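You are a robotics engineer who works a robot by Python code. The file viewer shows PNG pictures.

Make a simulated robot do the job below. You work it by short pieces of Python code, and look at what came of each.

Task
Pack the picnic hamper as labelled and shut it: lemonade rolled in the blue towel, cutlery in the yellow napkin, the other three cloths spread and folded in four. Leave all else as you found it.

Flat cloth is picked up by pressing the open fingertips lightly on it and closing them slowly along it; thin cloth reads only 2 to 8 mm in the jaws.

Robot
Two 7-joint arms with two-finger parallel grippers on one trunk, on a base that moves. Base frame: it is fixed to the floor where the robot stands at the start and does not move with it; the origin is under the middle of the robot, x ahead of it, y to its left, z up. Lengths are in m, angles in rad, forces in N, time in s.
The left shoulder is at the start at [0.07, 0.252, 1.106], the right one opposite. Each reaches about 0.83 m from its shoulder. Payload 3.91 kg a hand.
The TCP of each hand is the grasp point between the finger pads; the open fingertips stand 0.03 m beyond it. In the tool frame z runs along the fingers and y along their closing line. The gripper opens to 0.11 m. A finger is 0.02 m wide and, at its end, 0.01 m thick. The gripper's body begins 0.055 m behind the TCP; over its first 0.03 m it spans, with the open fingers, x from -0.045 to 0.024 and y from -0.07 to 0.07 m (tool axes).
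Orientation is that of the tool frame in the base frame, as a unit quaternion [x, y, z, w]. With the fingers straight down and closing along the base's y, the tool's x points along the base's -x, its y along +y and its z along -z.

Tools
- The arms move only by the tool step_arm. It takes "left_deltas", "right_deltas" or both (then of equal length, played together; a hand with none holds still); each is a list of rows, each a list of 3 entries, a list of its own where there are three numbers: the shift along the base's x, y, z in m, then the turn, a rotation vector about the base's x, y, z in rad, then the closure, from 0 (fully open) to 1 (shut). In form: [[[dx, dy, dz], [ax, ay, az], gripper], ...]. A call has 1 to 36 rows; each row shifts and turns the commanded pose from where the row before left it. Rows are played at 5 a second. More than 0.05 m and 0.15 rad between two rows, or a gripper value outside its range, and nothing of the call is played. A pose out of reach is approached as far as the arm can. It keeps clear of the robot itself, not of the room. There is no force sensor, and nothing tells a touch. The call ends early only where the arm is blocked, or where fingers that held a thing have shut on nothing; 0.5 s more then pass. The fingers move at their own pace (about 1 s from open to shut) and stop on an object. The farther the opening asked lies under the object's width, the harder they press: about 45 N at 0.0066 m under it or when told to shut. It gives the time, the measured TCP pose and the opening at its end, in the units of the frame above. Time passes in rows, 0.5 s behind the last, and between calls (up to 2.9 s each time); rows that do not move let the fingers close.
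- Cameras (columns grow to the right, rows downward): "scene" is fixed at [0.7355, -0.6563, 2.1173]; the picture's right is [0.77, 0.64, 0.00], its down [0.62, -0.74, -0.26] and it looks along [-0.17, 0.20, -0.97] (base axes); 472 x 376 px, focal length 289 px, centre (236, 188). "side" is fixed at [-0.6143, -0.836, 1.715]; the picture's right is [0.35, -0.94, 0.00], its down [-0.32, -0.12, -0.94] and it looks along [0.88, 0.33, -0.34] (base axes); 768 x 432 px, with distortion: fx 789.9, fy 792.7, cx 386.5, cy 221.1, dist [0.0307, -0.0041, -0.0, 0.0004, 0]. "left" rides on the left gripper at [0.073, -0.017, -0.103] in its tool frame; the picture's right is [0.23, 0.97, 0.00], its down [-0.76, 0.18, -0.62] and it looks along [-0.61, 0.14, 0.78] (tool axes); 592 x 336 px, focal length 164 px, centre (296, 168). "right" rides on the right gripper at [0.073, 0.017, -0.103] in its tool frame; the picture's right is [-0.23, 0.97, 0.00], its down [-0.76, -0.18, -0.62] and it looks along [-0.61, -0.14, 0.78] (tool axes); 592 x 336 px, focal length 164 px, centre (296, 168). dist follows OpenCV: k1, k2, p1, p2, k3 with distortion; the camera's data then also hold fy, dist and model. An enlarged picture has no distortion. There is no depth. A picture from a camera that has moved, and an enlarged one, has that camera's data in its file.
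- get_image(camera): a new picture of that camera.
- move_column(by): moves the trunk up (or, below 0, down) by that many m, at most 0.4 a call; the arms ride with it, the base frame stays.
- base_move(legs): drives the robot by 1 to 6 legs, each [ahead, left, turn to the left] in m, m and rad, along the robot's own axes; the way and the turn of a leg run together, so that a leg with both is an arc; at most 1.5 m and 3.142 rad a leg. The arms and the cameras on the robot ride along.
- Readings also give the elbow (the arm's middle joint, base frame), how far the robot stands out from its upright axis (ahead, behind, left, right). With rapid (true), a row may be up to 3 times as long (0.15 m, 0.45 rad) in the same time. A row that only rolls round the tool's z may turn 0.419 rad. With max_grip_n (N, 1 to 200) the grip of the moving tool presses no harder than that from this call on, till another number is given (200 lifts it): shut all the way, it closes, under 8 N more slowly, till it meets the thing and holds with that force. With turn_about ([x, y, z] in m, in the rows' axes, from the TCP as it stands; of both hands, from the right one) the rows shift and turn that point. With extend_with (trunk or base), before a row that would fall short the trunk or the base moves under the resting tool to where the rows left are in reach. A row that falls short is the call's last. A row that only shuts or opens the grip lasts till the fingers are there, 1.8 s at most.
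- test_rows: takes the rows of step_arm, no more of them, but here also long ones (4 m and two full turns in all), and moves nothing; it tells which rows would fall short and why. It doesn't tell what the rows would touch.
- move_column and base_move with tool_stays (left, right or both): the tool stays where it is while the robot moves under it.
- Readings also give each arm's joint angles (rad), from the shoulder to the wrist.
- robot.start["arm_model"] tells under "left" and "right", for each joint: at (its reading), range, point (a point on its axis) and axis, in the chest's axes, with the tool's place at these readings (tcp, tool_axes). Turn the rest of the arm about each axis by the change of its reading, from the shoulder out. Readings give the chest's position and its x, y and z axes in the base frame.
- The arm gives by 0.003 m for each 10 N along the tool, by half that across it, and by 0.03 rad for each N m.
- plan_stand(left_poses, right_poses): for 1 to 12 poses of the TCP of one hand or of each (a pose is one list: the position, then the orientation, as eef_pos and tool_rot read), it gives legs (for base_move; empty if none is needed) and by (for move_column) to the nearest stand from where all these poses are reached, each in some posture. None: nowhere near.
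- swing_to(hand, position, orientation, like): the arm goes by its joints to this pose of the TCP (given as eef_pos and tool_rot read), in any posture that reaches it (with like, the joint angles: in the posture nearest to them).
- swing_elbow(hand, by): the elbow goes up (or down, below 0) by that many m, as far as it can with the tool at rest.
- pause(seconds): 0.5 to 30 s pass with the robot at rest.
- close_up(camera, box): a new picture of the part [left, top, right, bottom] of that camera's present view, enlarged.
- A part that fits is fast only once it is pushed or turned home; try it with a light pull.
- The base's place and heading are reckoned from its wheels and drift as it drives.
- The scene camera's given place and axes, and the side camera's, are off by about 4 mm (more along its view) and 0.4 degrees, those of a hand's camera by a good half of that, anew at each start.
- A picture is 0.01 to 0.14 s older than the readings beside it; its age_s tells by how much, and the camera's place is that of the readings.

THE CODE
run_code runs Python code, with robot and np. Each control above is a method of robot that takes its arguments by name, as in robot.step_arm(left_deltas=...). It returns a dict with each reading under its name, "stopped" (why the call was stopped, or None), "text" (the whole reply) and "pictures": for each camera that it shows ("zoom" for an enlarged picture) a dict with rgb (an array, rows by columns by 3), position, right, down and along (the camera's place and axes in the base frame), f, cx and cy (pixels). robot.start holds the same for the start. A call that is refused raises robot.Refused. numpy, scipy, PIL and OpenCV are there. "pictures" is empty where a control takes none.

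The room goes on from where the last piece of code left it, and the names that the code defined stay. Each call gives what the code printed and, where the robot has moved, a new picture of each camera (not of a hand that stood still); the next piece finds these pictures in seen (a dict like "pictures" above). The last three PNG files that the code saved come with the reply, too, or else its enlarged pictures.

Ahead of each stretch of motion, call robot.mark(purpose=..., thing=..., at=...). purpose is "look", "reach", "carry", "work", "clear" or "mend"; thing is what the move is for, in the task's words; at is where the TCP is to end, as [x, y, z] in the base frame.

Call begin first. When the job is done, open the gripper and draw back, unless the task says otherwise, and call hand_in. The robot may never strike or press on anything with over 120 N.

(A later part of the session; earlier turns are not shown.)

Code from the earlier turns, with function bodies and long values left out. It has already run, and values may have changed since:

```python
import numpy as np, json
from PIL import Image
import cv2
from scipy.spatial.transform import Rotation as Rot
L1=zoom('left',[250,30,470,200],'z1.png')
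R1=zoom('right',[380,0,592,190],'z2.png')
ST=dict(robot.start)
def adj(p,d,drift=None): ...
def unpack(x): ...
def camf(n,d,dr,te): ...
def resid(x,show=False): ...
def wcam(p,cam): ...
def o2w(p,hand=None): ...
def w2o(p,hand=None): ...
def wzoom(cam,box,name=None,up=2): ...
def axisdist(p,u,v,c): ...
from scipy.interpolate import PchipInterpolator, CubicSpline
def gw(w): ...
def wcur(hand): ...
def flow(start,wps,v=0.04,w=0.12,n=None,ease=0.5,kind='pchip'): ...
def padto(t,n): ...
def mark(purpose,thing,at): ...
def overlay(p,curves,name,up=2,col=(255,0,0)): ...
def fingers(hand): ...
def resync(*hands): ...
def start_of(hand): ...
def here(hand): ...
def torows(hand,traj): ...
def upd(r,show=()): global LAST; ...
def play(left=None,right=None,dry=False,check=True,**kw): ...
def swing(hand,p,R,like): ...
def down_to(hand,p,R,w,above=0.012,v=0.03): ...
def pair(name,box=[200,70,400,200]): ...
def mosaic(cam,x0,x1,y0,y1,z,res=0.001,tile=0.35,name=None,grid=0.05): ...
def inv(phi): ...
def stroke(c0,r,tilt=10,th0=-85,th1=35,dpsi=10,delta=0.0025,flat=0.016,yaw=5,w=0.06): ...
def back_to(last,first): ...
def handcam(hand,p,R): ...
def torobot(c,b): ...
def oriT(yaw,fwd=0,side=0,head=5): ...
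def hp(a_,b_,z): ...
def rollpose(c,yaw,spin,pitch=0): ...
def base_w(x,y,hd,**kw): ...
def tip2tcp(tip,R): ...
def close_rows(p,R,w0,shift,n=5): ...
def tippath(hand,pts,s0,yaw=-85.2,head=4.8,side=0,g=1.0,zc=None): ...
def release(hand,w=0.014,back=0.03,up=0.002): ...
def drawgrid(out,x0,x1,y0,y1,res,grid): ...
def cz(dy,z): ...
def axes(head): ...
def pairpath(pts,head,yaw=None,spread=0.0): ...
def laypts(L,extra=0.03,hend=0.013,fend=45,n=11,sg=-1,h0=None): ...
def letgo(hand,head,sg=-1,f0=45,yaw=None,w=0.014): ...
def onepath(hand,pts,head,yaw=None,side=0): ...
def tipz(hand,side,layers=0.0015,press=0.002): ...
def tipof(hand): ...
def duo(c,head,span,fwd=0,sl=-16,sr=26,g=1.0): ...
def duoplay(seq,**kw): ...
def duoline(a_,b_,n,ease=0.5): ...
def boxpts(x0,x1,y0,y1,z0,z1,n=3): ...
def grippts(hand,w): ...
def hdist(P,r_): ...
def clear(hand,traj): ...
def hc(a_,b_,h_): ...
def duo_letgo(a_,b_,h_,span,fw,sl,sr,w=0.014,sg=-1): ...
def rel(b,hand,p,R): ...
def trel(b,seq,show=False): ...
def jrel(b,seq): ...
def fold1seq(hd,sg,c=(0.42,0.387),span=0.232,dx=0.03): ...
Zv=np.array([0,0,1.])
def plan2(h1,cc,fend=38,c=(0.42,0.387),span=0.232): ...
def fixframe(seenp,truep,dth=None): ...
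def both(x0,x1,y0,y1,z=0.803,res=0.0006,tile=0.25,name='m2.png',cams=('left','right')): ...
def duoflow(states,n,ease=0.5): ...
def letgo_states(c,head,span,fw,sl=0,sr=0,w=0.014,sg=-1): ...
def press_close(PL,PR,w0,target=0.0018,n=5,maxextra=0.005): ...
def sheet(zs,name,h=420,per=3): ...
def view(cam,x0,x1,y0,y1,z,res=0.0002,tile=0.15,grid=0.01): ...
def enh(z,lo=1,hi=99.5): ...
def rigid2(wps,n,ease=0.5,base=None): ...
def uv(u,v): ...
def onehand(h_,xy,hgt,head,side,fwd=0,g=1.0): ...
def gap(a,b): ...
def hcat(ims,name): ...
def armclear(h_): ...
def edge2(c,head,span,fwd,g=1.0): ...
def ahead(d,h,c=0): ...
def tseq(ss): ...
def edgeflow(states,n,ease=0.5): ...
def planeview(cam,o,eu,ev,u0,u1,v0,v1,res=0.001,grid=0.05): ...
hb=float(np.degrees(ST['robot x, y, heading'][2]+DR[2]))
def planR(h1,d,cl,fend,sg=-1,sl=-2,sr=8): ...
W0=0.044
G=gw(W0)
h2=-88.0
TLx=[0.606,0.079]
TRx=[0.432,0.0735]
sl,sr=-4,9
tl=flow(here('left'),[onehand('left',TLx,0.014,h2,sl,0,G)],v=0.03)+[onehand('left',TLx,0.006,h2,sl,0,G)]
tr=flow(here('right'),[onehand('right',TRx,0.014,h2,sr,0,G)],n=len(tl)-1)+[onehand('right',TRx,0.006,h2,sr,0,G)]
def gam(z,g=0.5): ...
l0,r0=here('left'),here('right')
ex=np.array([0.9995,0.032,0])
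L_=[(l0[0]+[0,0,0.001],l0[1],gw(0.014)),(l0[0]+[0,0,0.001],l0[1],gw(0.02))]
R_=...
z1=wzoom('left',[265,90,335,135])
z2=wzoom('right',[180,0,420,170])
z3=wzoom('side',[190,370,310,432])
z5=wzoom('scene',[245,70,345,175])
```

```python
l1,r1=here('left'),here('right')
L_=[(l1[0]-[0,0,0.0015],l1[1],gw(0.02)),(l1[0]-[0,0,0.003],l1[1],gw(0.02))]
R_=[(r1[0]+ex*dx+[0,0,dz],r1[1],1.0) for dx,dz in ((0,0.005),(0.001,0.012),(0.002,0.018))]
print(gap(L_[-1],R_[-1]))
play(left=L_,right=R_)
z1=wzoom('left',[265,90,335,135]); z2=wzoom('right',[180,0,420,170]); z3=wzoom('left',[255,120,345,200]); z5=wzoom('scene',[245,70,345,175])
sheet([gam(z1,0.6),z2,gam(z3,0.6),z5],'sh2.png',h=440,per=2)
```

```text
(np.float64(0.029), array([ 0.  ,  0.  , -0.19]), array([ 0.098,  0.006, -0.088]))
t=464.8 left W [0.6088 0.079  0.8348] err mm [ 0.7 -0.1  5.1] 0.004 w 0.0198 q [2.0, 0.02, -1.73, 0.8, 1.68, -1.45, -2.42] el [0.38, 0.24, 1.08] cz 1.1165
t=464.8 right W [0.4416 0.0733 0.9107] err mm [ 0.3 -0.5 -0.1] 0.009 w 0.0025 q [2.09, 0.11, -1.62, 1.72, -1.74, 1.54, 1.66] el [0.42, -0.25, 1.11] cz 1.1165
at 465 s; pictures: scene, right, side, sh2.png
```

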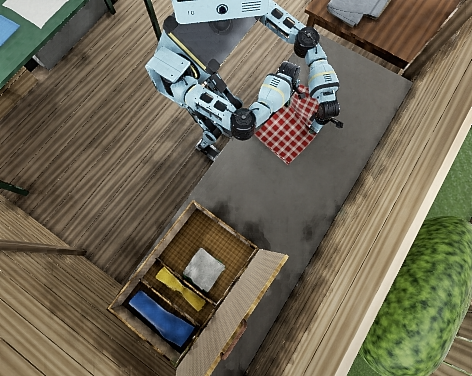

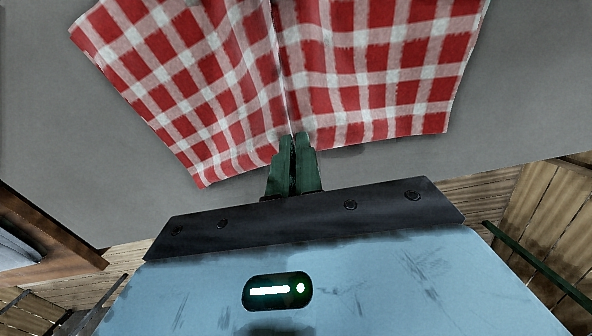

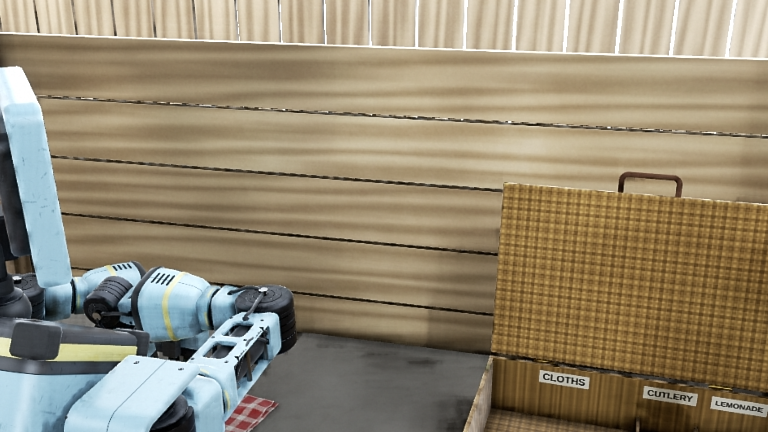

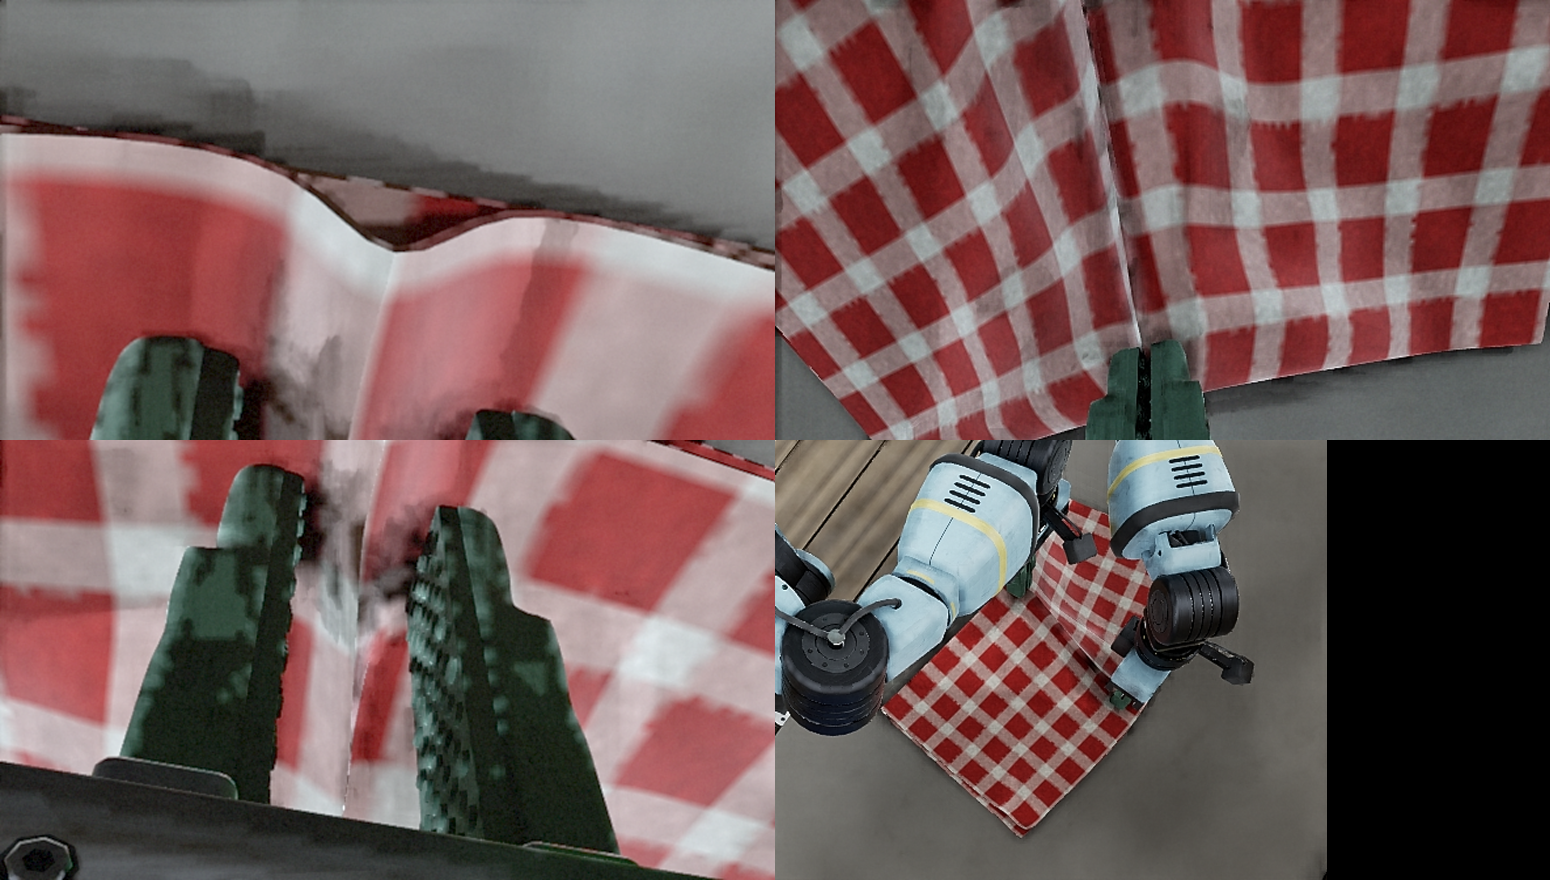

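```python
l1=here('left')
L_=[(l1[0]+[0,0,0.008],l1[1],gw(0.02)),(l1[0]+[0,0,0.016]+ex*0.004,l1[1],gw(0.032)),(l1[0]+[0,0,0.024]+ex*0.010,l1[1],gw(0.046))]
play(left=L_)
z1=wzoom('left',[240,85,360,165]); z2=wzoom('right',[180,0,420,170]); z3=wzoom('side',[190,370,310,432]); z5=wzoom('scene',[245,70,345,175])
sheet([gam(z1,0.6),z2,z3,z5],'sh2.png',h=440,per=2)
a_=view('left',0.57,0.67,0.0,0.16,0.803,res=0.00015); Image.fromarray((255*(a_/255.)**0.7).astype(np.uint8)).save('v1.png')
```

```text
t=466.0 left W [0.6181 0.08   0.8537] err mm [ 0.   0.6 -0. ] 0.006 w 0.0461 q [2.02, -0.01, -1.71, 0.73, 1.68, -1.49, -2.46] el [0.38, 0.23, 1.08] cz 1.1165
at 466 s; pictures: scene, left, side, sh2.png, v1.png
```

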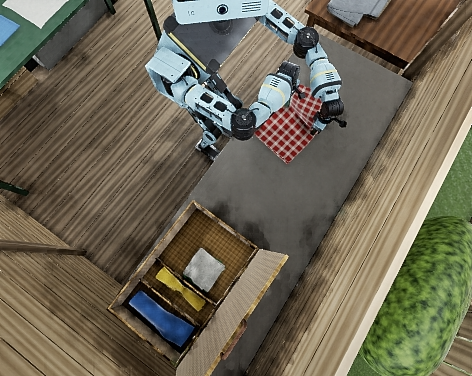

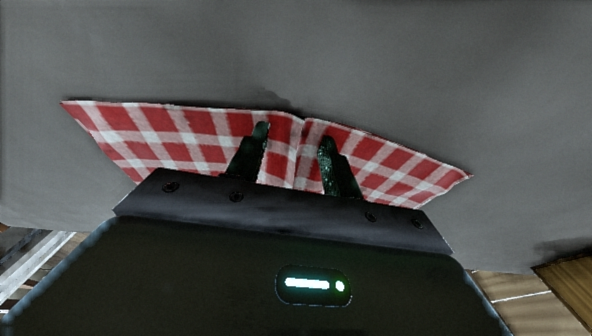

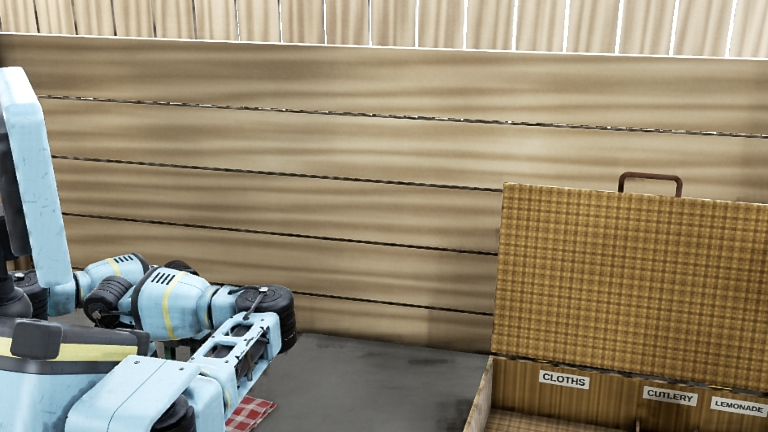

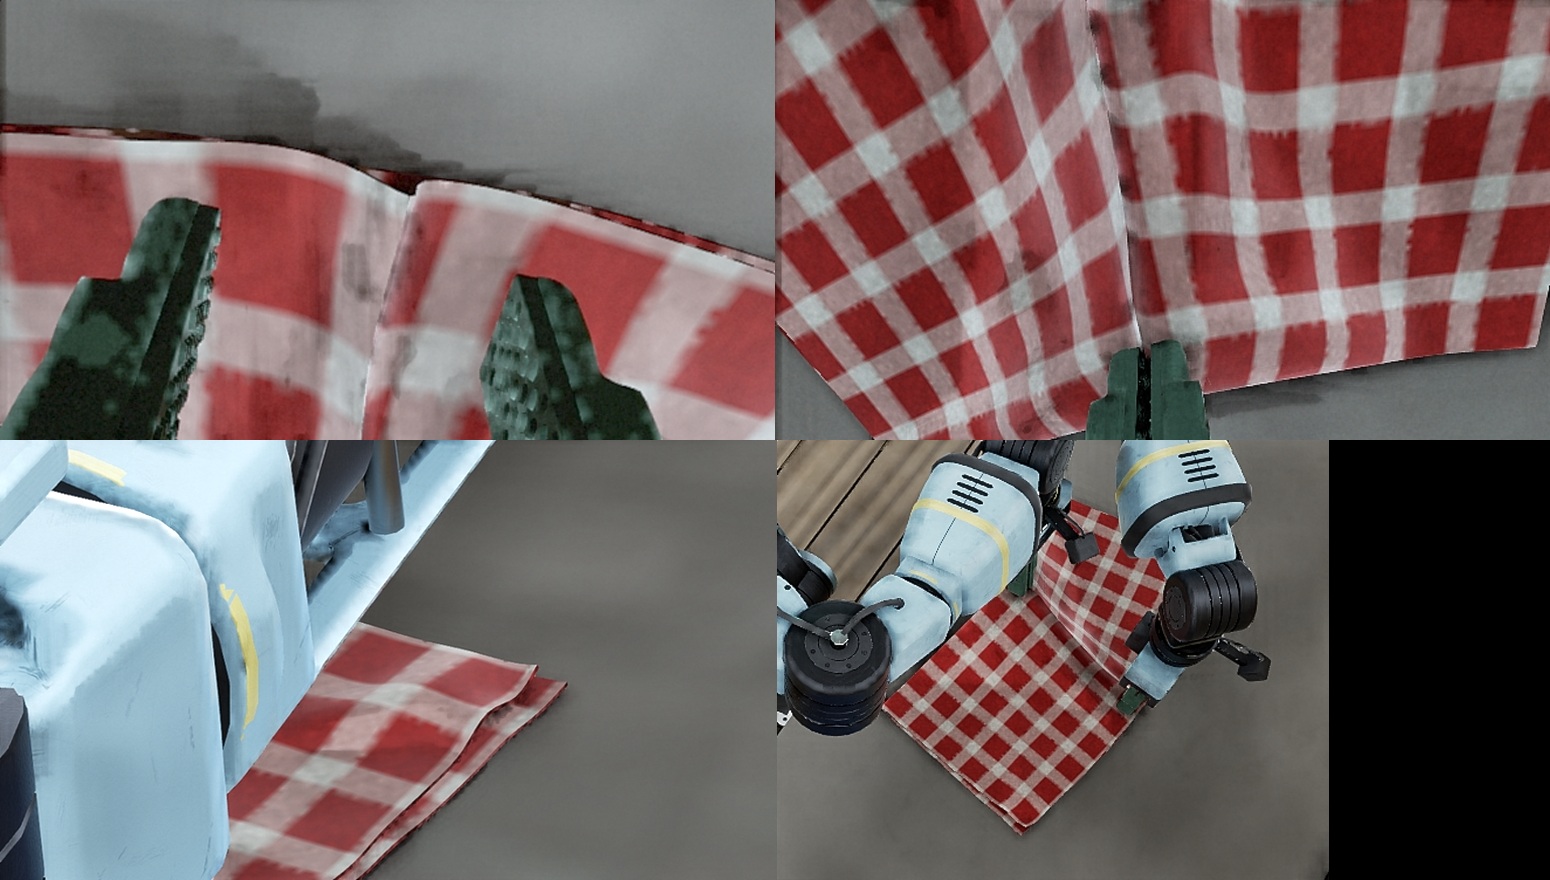

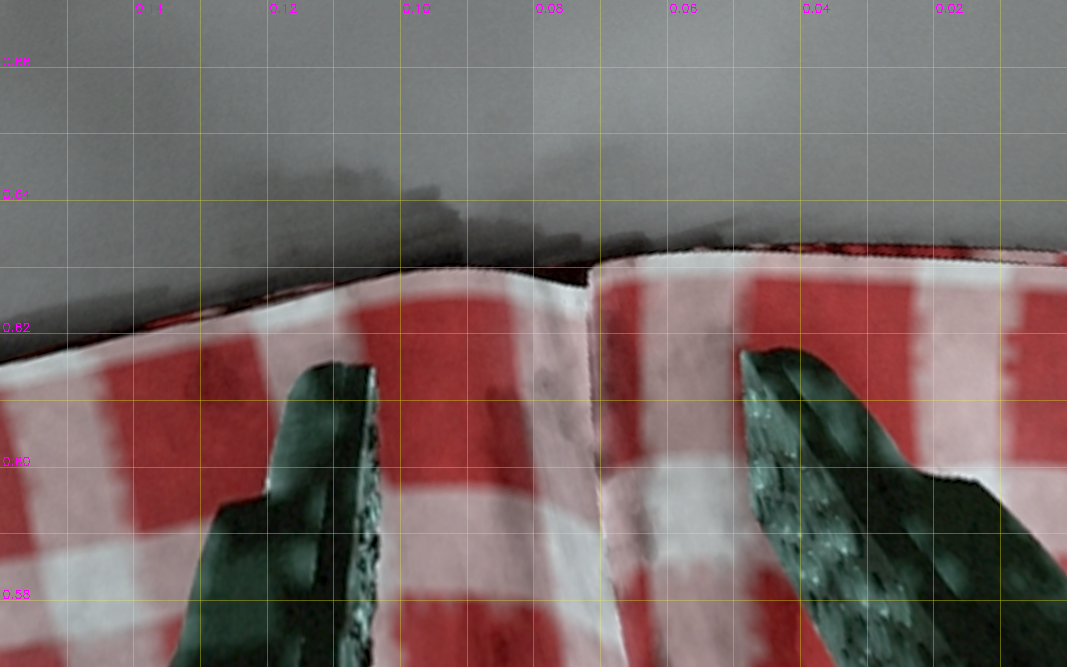

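```python
W0=0.10; G=gw(W0); h2=-85.0; TLx=[0.600,0.0755]; sl=-5
a=onehand('left',TLx,0.008,h2,sl,0,G); b=here('right'); print(gap(a,b))
pL_,QL_,_=onehand('left',TLx,-0.0035,h2,sl,0,G)
tl=[(here('left')[0]*0.6+a[0]*0.4+[0,0,0.003],a[1],gw(0.07)),(here('left')[0]*0.25+a[0]*0.75+[0,0,0.003],a[1],G),a,onehand('left',TLx,0.002,h2,sl,0,G),(pL_,QL_,G),(pL_,QL_,G)]
if gap(a,b)[0]>0.015 and play(left=tl,dry=True):
    play(left=tl)
    play(left=[(pL_,QL_,gw(w_)) for w_ in np.linspace(W0,0.036,9)[1:]])
    z1=wzoom('left',[240,70,360,165]); z2=wzoom('right',[180,0,420,170]); z3=wzoom('side',[190,370,310,432]); z5=wzoom('scene',[245,70,345,175])
    sheet([gam(z1,0.6),z2,z3,z5],'sh2.png',h=440,per=2)
```

```text
(np.float64(0.029), array([ 0.  ,  0.  , -0.19]), array([ 0.098,  0.006, -0.088]))
6 rows: every row is in reach
t=467.3 left W [0.6032 0.0759 0.8352] err mm [0.6 0.1 4.4] 0.010 w 0.1003 q [1.99, 0.03, -1.7, 0.82, 1.67, -1.46, -2.36] el [0.38, 0.24, 1.07] cz 1.1166
t=470.4 left W [0.6032 0.0747 0.8352] err mm [ 0.6 -1.1  4.4] 0.008 w 0.0353 q [1.99, 0.03, -1.71, 0.82, 1.66, -1.46, -2.35] el [0.38, 0.24, 1.07] cz 1.1165
at 471 s; pictures: scene, left, side, sh2.png
```

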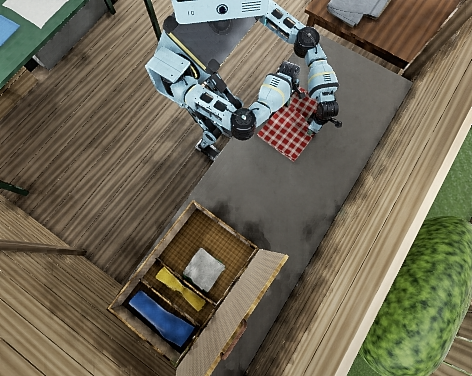

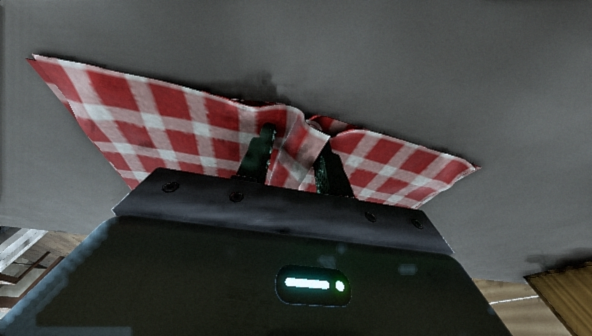

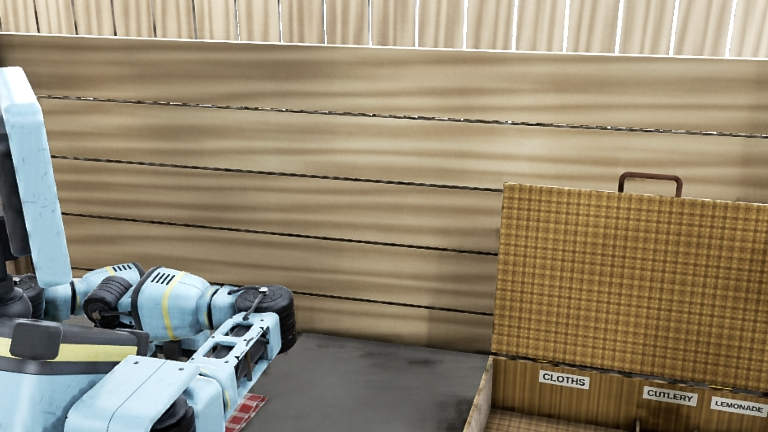

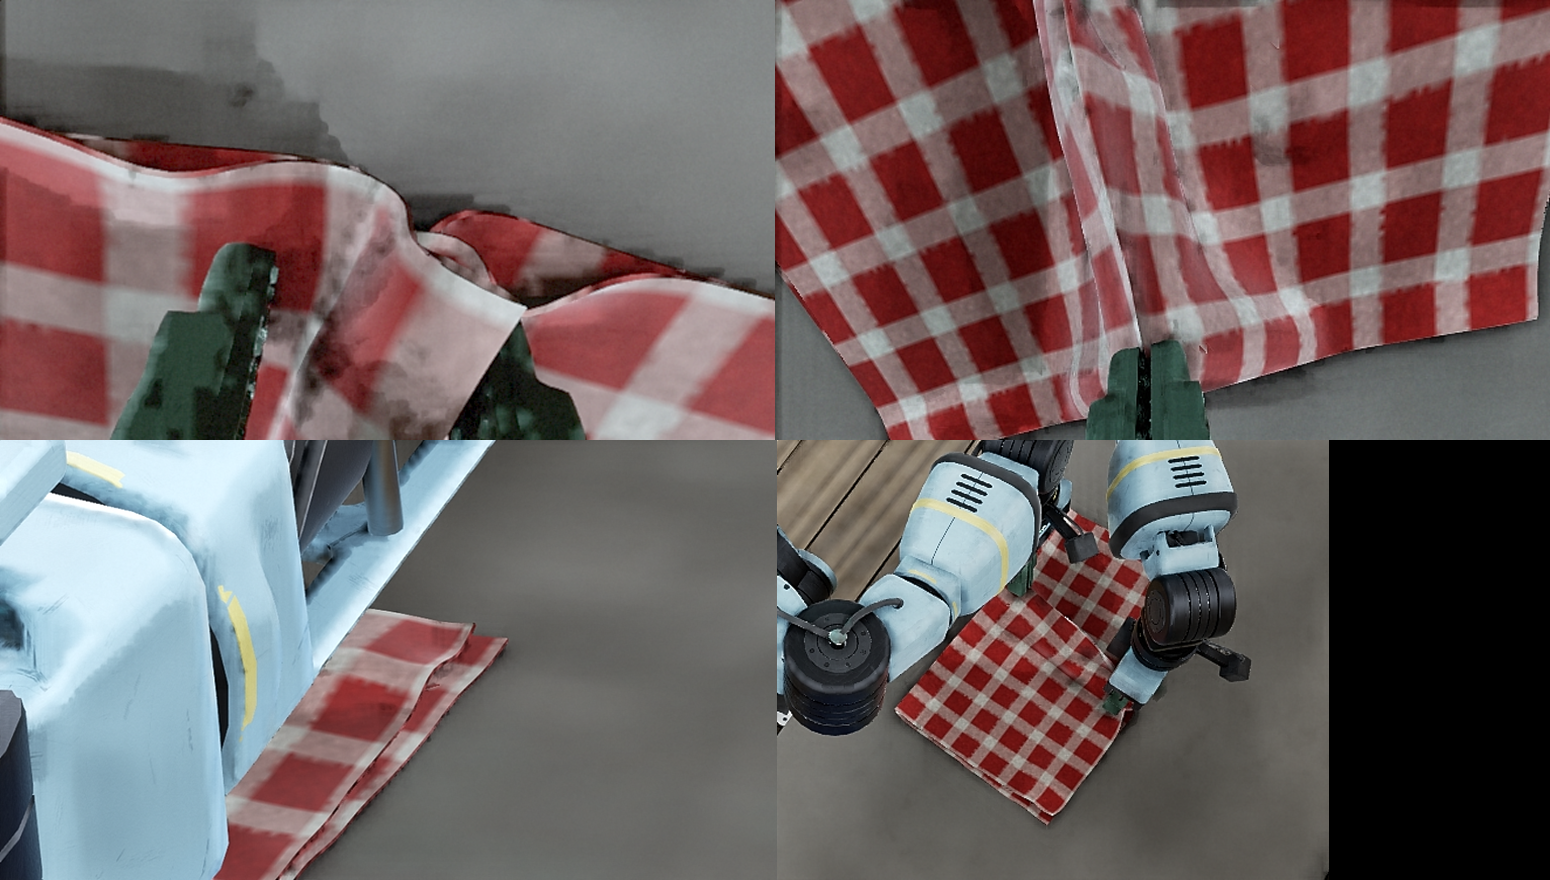

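```python
import inspect
print(pL_,QL_.as_rotvec(), here('left'), wcur('left')[0], here('right'), wcur('right')[0], ST['left_gripper_width'],ST['right_gripper_width'])
a_=wzoom('left',[170,40,430,220],'l1.png'); b_=wzoom('right',[170,40,430,220],'r1.png')
s_=wzoom('scene',[150,20,330,160],'s1.png')
```

```text
[0.60260472 0.07572788 0.83088309] [ 3.1318229   0.13673834 -0.13673834] (array([0.60260472, 0.07572788, 0.83088309]), Rotation.from_matrix(array([[ 9.92403877e-01,  8.71557427e-02, -8.68240888e-02],
                            [ 8.68240888e-02, -9.96194698e-01, -7.59612349e-03],
                            [-8.71557427e-02, -2.29850861e-17, -9.96194698e-01]])), 0.6727272727272727) [0.60321286 0.07466054 0.83524674] (array([0.44130282, 0.07378422, 0.91088213]), Rotation.from_matrix(array([[ 9.87086668e-01,  3.48994967e-02,  1.56339169e-01],
                            [ 3.44698260e-02, -9.99390827e-01,  5.45948410e-03],
                            [ 1.56434465e-01,  2.12503626e-17, -9.87688341e-01]])), 1.0) [0.44019036 0.07339468 0.91164382] 0.0353 0.0025
at 471 s; pictures: l1.png, r1.png, s1.png
```

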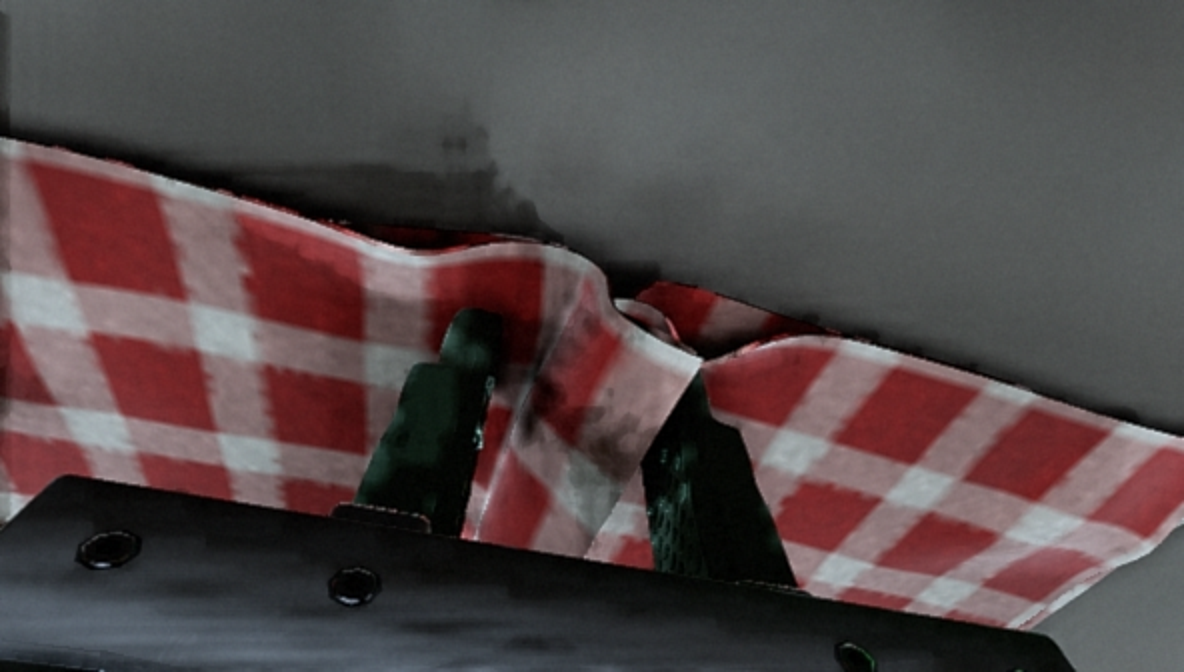

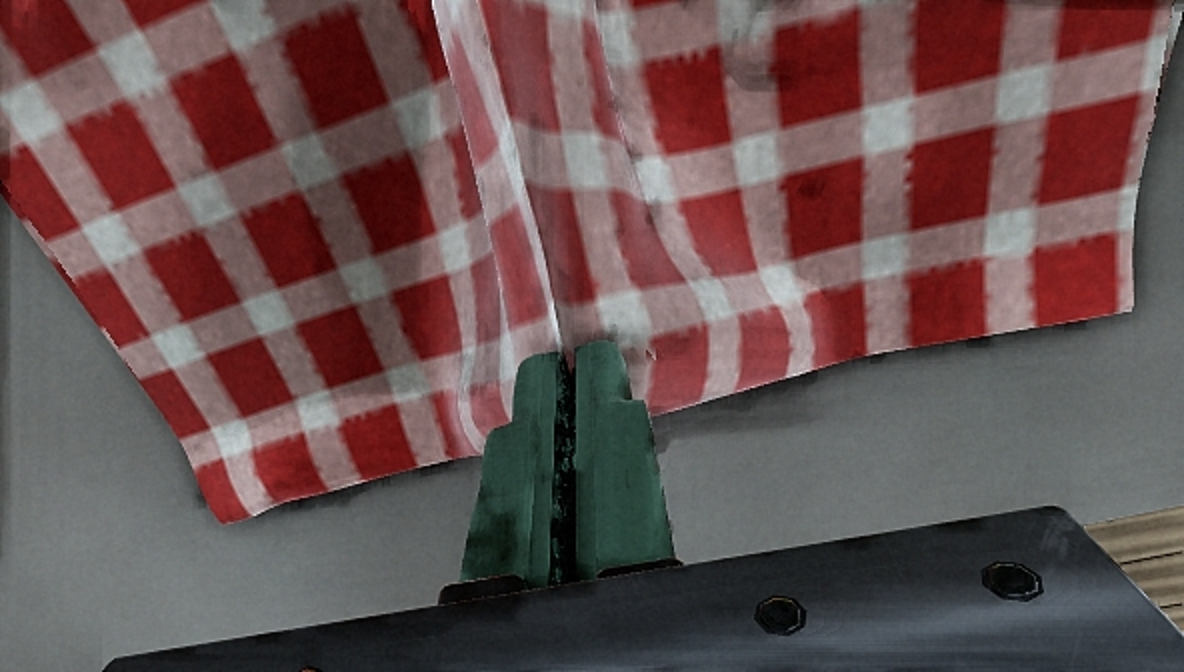

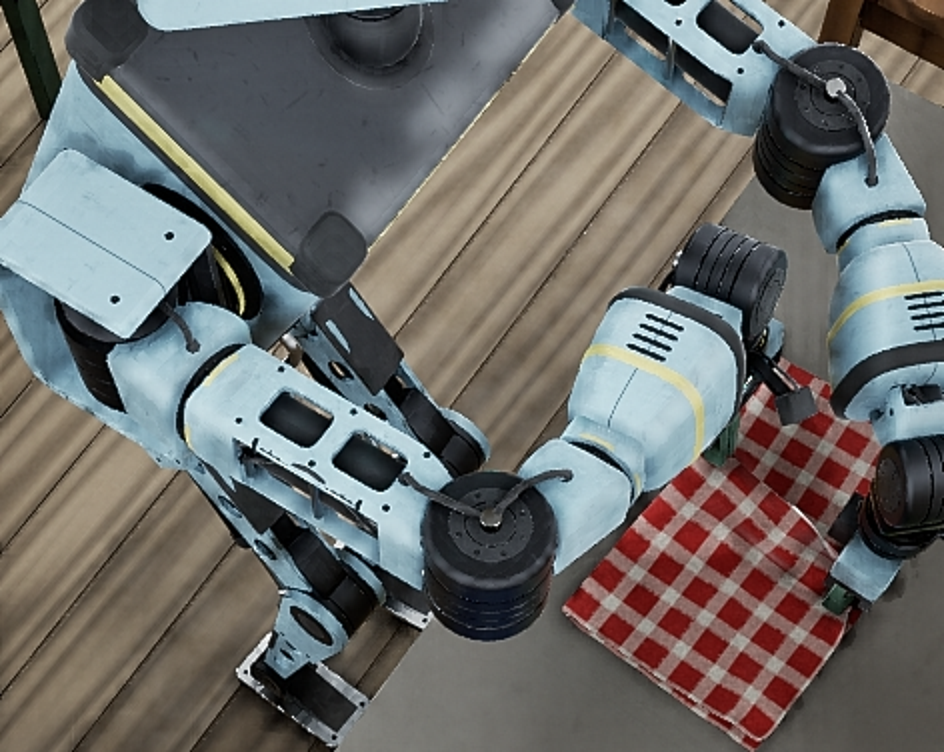

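```python
mark('mend','red checked cloth',pL_)
t=[(pL_,QL_,gw(w)) for w in (0.029,0.023,0.018,0.014)]+[(pL_+Zv*0.0005,QL_,1.0),(pL_+Zv*0.001,QL_,1.0),(pL_+Zv*0.002,QL_,1.0)]
play(left=t)
a_=wzoom('left',[230,70,390,190],'l1.png',3)
```

```text
t=473.6 left W [0.6024 0.0753 0.8355] err mm [-0.2 -0.4  2.7] 0.005 w 0.0052 q [1.99, 0.02, -1.7, 0.82, 1.66, -1.47, -2.35] el [0.38, 0.24, 1.07] cz 1.1165
at 474 s; pictures: scene, left, side, l1.png
```

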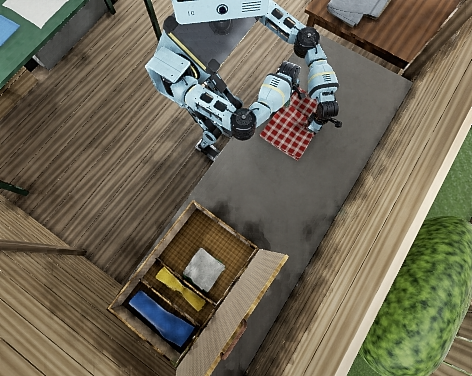

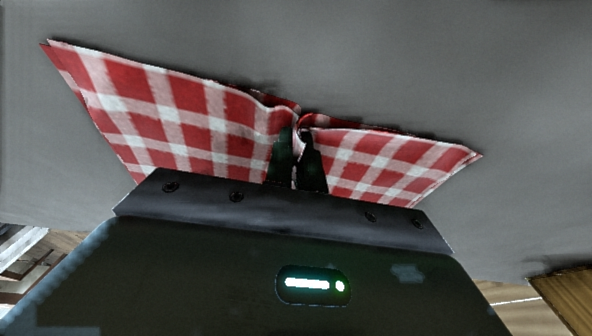

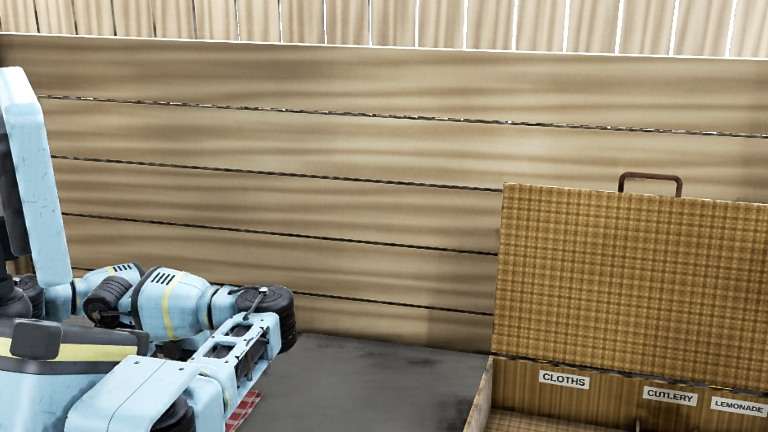

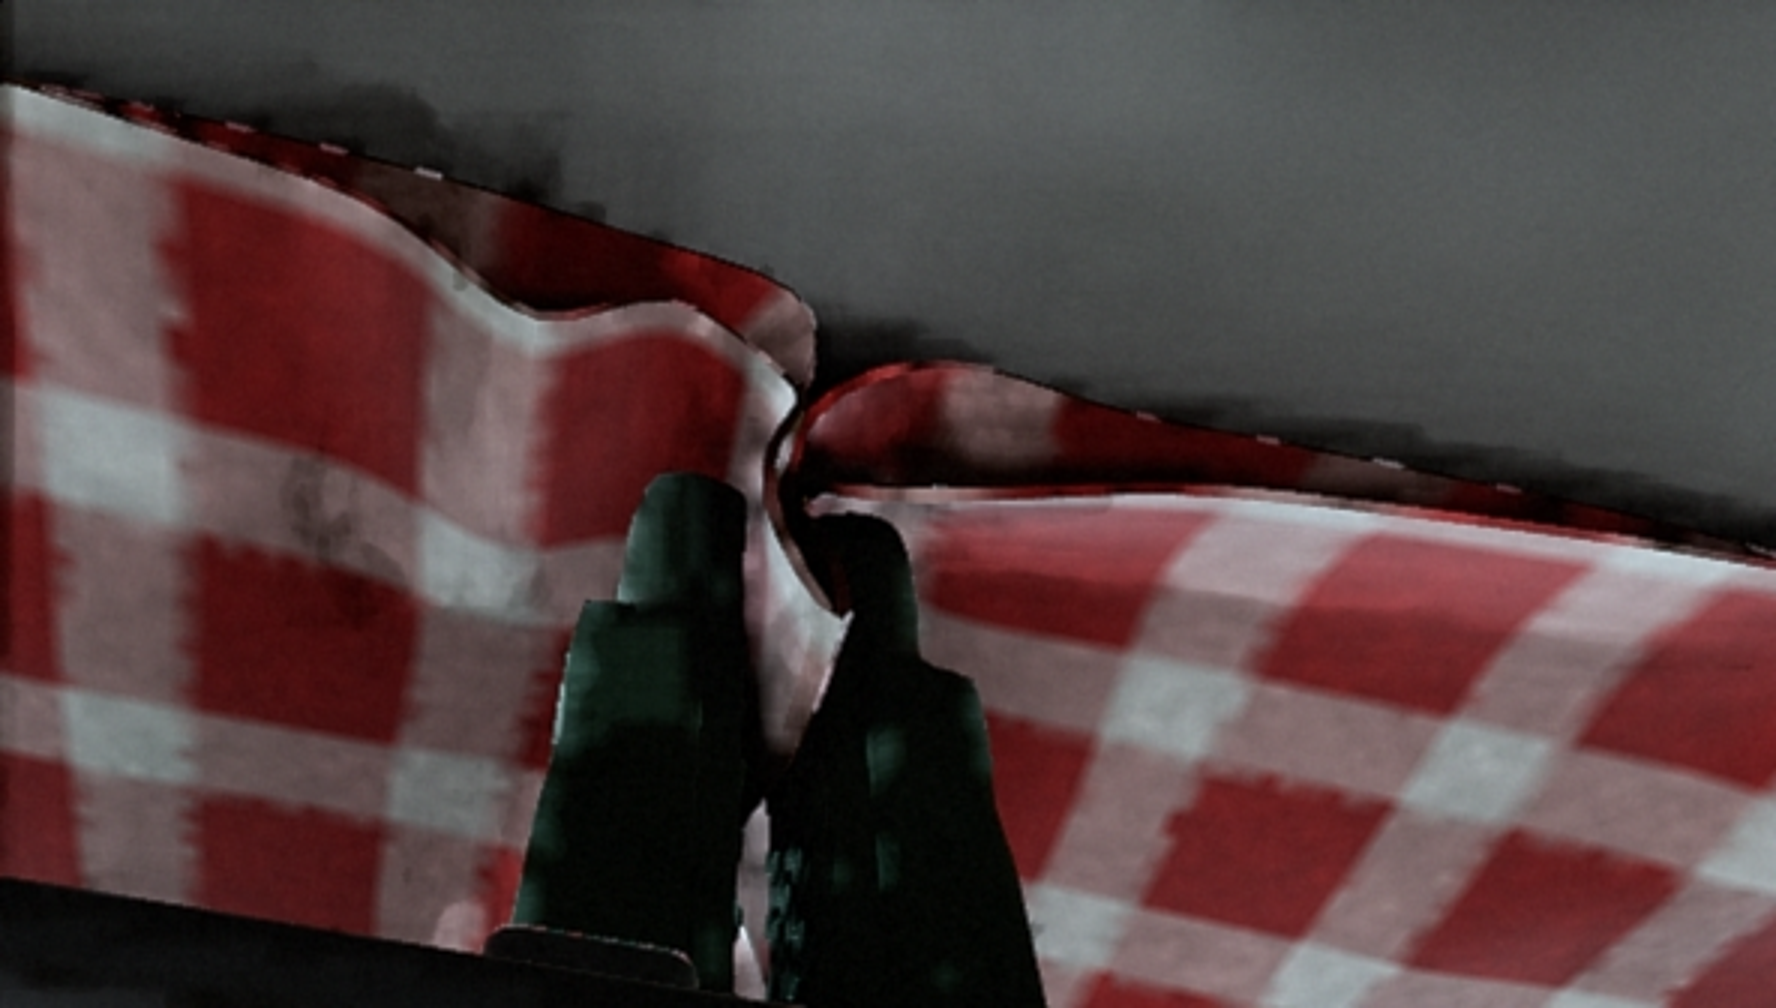

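```python
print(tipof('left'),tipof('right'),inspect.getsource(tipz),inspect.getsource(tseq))
print(gap(here('left'),here('right')))
L0=here('left'); R0=here('right')
L1=onehand('left',(0.607,0.0765),0.095,-86,-5); R1=onehand('right',(0.440,0.068),0.115,-86,9)
print(gap(L1,R1))
mark('work','red checked cloth',L1[0])
tl=flow(L0,[L1],n=6); tr=flow(R0,[R1],n=6)
print([gap(a,b)[0] for a,b in zip(tl,tr)])
play(left=tl,right=tr)
a_=wzoom('left',[170,40,430,220],'l1.png'); b_=wzoom('right',[170,40,430,220],'r1.png')
s_=wzoom('scene',[240,60,360,170],'s1.png')
```

```text
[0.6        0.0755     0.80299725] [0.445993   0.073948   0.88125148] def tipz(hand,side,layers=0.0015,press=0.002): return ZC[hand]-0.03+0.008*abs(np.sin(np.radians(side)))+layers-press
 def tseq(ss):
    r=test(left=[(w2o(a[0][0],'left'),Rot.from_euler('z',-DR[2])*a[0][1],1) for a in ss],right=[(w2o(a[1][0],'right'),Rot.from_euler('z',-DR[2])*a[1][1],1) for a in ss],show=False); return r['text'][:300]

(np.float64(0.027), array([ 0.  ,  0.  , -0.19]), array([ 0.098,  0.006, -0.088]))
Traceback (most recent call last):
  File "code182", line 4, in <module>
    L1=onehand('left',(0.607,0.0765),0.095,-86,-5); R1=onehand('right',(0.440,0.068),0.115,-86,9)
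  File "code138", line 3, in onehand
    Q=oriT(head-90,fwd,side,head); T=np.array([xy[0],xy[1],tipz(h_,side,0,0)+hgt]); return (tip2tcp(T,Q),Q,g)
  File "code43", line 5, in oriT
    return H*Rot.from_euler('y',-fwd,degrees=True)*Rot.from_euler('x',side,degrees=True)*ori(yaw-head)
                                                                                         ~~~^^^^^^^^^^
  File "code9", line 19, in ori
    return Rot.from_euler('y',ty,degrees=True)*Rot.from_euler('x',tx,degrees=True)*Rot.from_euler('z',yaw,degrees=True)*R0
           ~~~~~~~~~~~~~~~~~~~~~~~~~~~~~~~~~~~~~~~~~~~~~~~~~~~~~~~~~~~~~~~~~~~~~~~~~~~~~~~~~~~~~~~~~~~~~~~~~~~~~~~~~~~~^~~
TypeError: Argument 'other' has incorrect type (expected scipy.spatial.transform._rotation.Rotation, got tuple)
at 474 s; pictures: none, as the robot has not moved
```

```python
R0=Rot.from_quat([0,1,0,0])
print((oriT(-175,0,-5,-85)*QL_.inv()).magnitude())
assert (oriT(-175,0,-5,-85)*QL_.inv()).magnitude()<1e-3
import re
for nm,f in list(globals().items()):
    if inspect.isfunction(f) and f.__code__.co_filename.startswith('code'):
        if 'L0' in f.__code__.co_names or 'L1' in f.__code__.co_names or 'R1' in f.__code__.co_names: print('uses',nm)
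sL_=here('left'); sR_=here('right')
eL_=onehand('left',(0.607,0.0765),0.095,-86,-5); eR_=onehand('right',(0.440,0.068),0.115,-86,9)
print(gap(eL_,eR_))
mark('work','red checked cloth',eL_[0])
tl=flow(sL_,[eL_],n=6); tr=flow(sR_,[eR_],n=6)
gs=[gap(a,b)[0] for a,b in zip(tl,tr)]; print(gs); assert min(gs)>0.018
play(left=tl,right=tr)
a_=wzoom('left',[170,40,430,220],'l1.png'); b_=wzoom('right',[170,40,430,220],'r1.png')
s_=wzoom('scene',[240,60,360,170],'s1.png')
```

```text
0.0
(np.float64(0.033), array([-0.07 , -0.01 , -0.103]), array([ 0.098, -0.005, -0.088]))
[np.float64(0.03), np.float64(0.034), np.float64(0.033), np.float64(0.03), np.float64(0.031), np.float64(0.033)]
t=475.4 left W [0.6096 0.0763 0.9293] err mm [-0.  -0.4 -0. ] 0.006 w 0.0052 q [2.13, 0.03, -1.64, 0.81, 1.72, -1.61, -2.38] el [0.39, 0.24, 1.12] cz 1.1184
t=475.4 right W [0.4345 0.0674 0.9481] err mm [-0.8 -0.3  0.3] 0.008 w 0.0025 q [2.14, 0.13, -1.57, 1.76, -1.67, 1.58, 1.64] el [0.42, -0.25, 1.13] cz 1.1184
at 476 s; pictures: scene, right, left, side, l1.png, r1.png, s1.png
```

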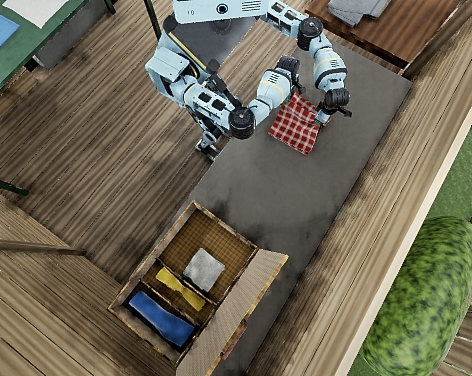

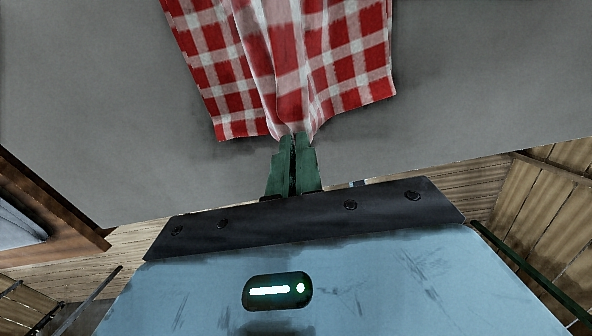

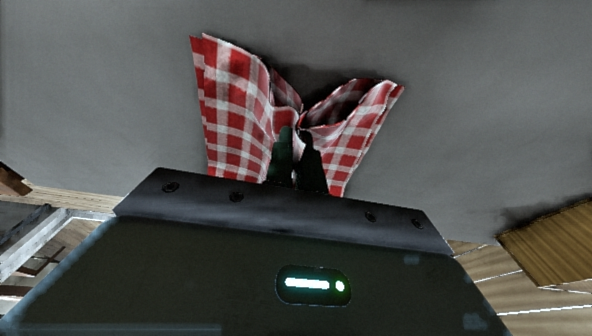

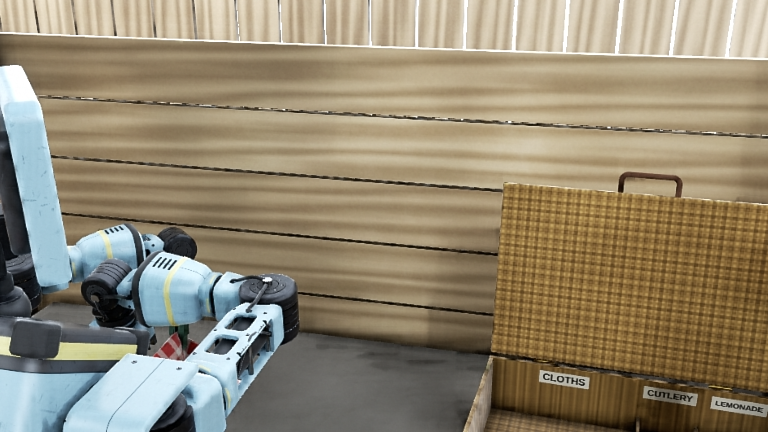

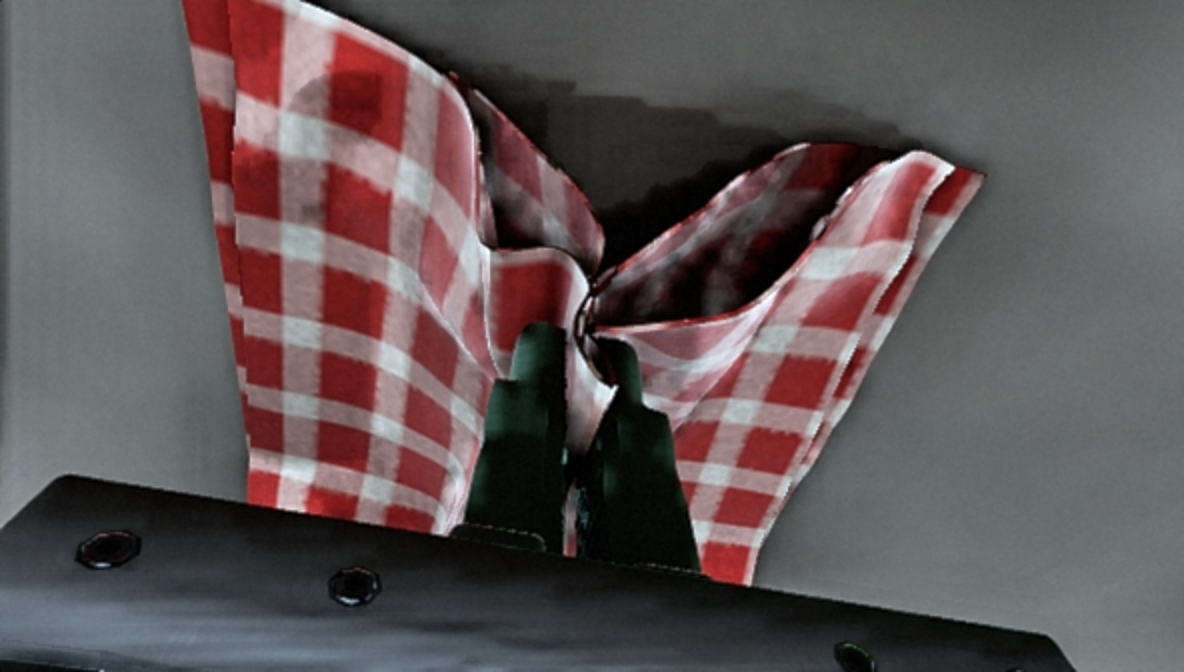

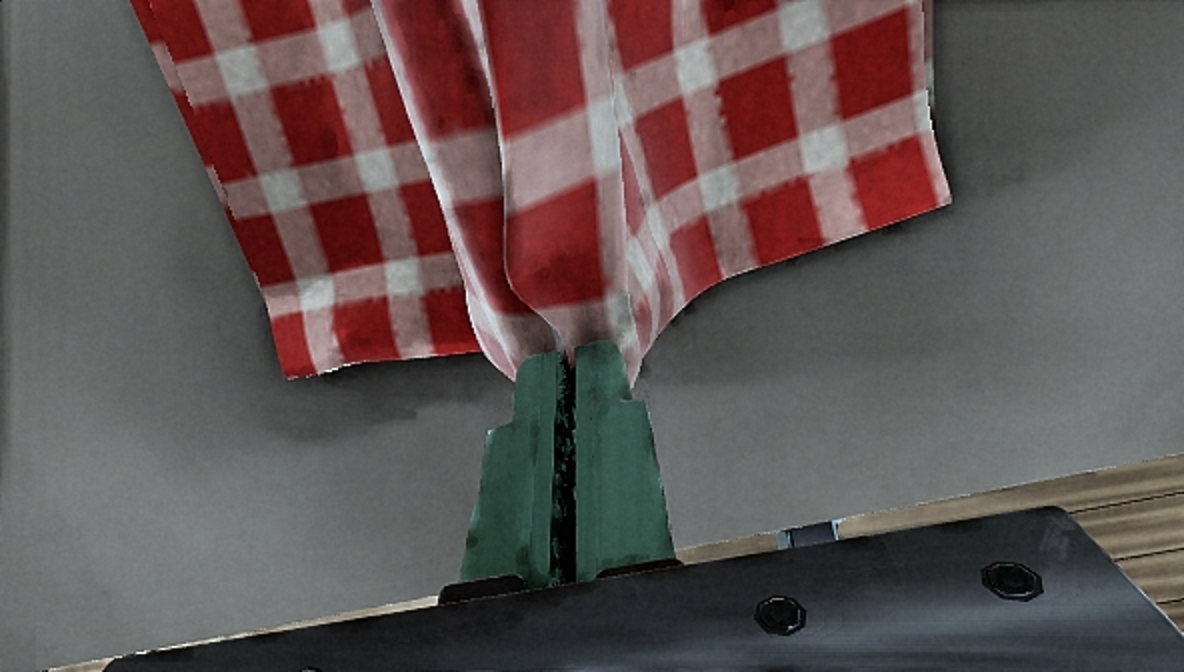

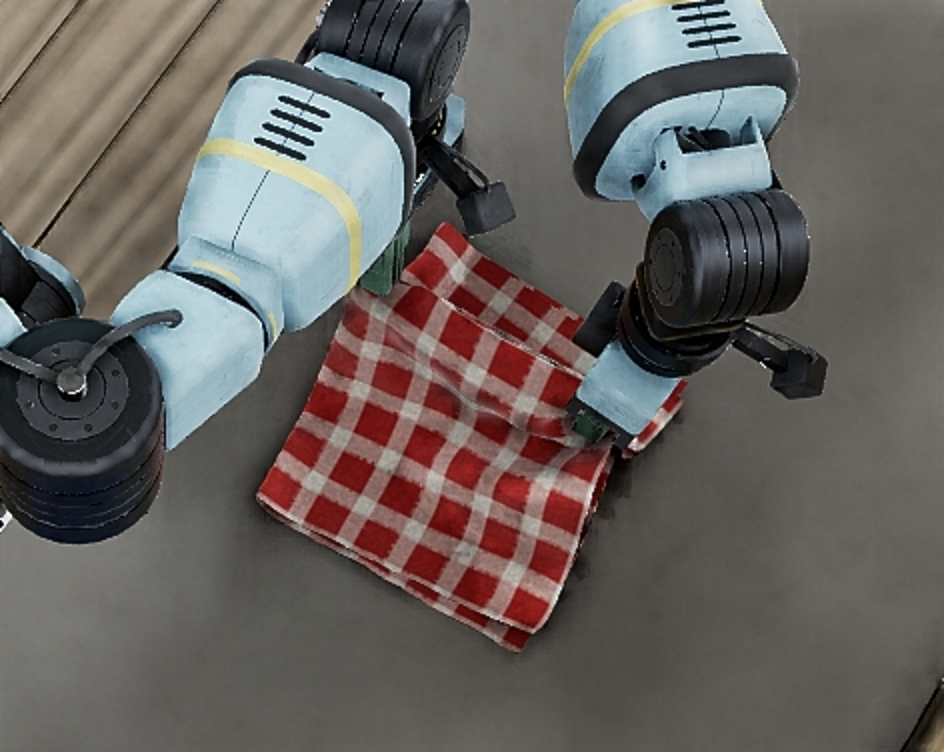

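```python
def duo2(x):
    "x: cx,cy,h,head,span,fwd,sl,sr,dl,g ; the left tips stand dl farther along the fingers (deeper pleat)"
    a,b=duo(x[:3],x[3],x[4],x[5],x[6],x[7],x[9]); return [(a[0]+a[1].apply([0,0,x[8]]),a[1],a[2]),b]
def duo2flow(X,n,ease=0.5):
    X=np.array(X,float)
    d=np.maximum(np.linalg.norm(np.diff(X[:,:3],axis=0),axis=1)+np.abs(np.radians(np.diff(X[:,3])))*X[1:,4]/2+np.abs(np.diff(X[:,4]))/2, np.radians(np.abs(np.diff(X[:,[3,5,6,7]],axis=0))).max(1)*0.3)
    T=np.r_[0,np.cumsum(d+1e-6)]; f=PchipInterpolator(T,X) if len(X)>2 else (lambda t:X[0]+(X[1]-X[0])*t/T[1])
    u=np.arange(1,n+1)/n; u=(1-ease*0.6)*u+ease*0.6*(u*u*(3-2*u))
    return [duo2(f(t*T[-1])) for t in u]
tl_,tr_=tipof('left'),tipof('right'); print(tl_,tr_,np.degrees(np.arctan2(*(tl_-tr_)[[1,0]])),np.linalg.norm((tl_-tr_)[:2]))
x0_=[0.5244,0.0722,0.115,-87.1,0.169,0,-5,9,0.02,1]
s0=duo2(x0_); print(s0[0][0]-here('left')[0],s0[1][0]-here('right')[0])
cA=ahead(0.49,0,-0.05); print(cA,hb)
XA=[x0_,[0.522,0.072,0.225,-85,0.170,0,-5,9,0.02,1],[0.505,0.04,0.30,-45,0.170,3,-3,11,0.02,1],[cA[0],cA[1],0.385,hb,0.170,10,-1,13,0.02,1]]
sq=duo2flow(XA,30)
print(min(gap(a,b)[0] for a,b in sq)); duoplay(sq,dry=True)
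```

```text
[0.607      0.0765     0.89949725] [0.44       0.068      0.91825148] 2.9137378504358136 0.16721617744703995
[ 5.39238836e-05 -1.63192229e-04  7.61060382e-05] [2.79242332e-06 1.48316776e-05 0.00000000e+00]
[ 0.48092825 -0.02002178  0.        ] 4.656534578759438
0.033
30 rows: every row is in reach
at 476 s; pictures: scene, side
```

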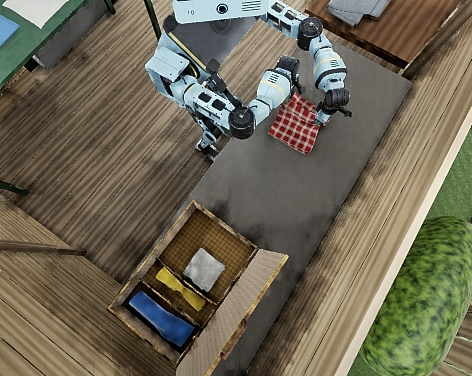

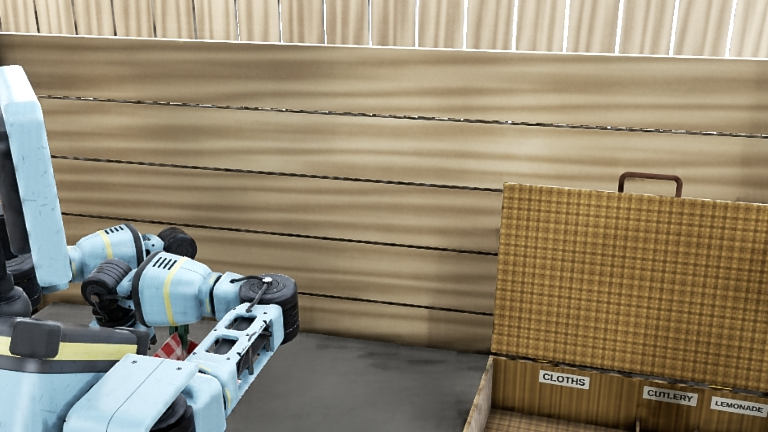

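```python
mark('work','red checked cloth',sq[-1][0][0])
duoplay(sq)
a_=wzoom('left',[170,20,430,200],'l1.png'); b_=wzoom('right',[170,20,430,200],'r1.png')
s_=wzoom('scene',[220,60,340,170],'s1.png')
```

```text
t=482.1 left W [0.472  0.064  1.1979] err mm [-0.3 -0.8 -0.8] 0.004 w 0.005 q [2.71, 0.26, -1.58, 1.44, 2.0, -1.71, -0.36] el [0.31, 0.32, 1.3] cz 1.1171
t=482.1 right W [ 0.4825 -0.112   1.218 ] err mm [-0.8 -0.2  0.5] 0.006 w 0.0023 q [2.5, 0.61, -1.25, 1.65, -1.21, 1.8, -0.41] el [0.35, -0.41, 1.23] cz 1.1171
at 483 s; pictures: scene, right, left, side, l1.png, r1.png, s1.png
```

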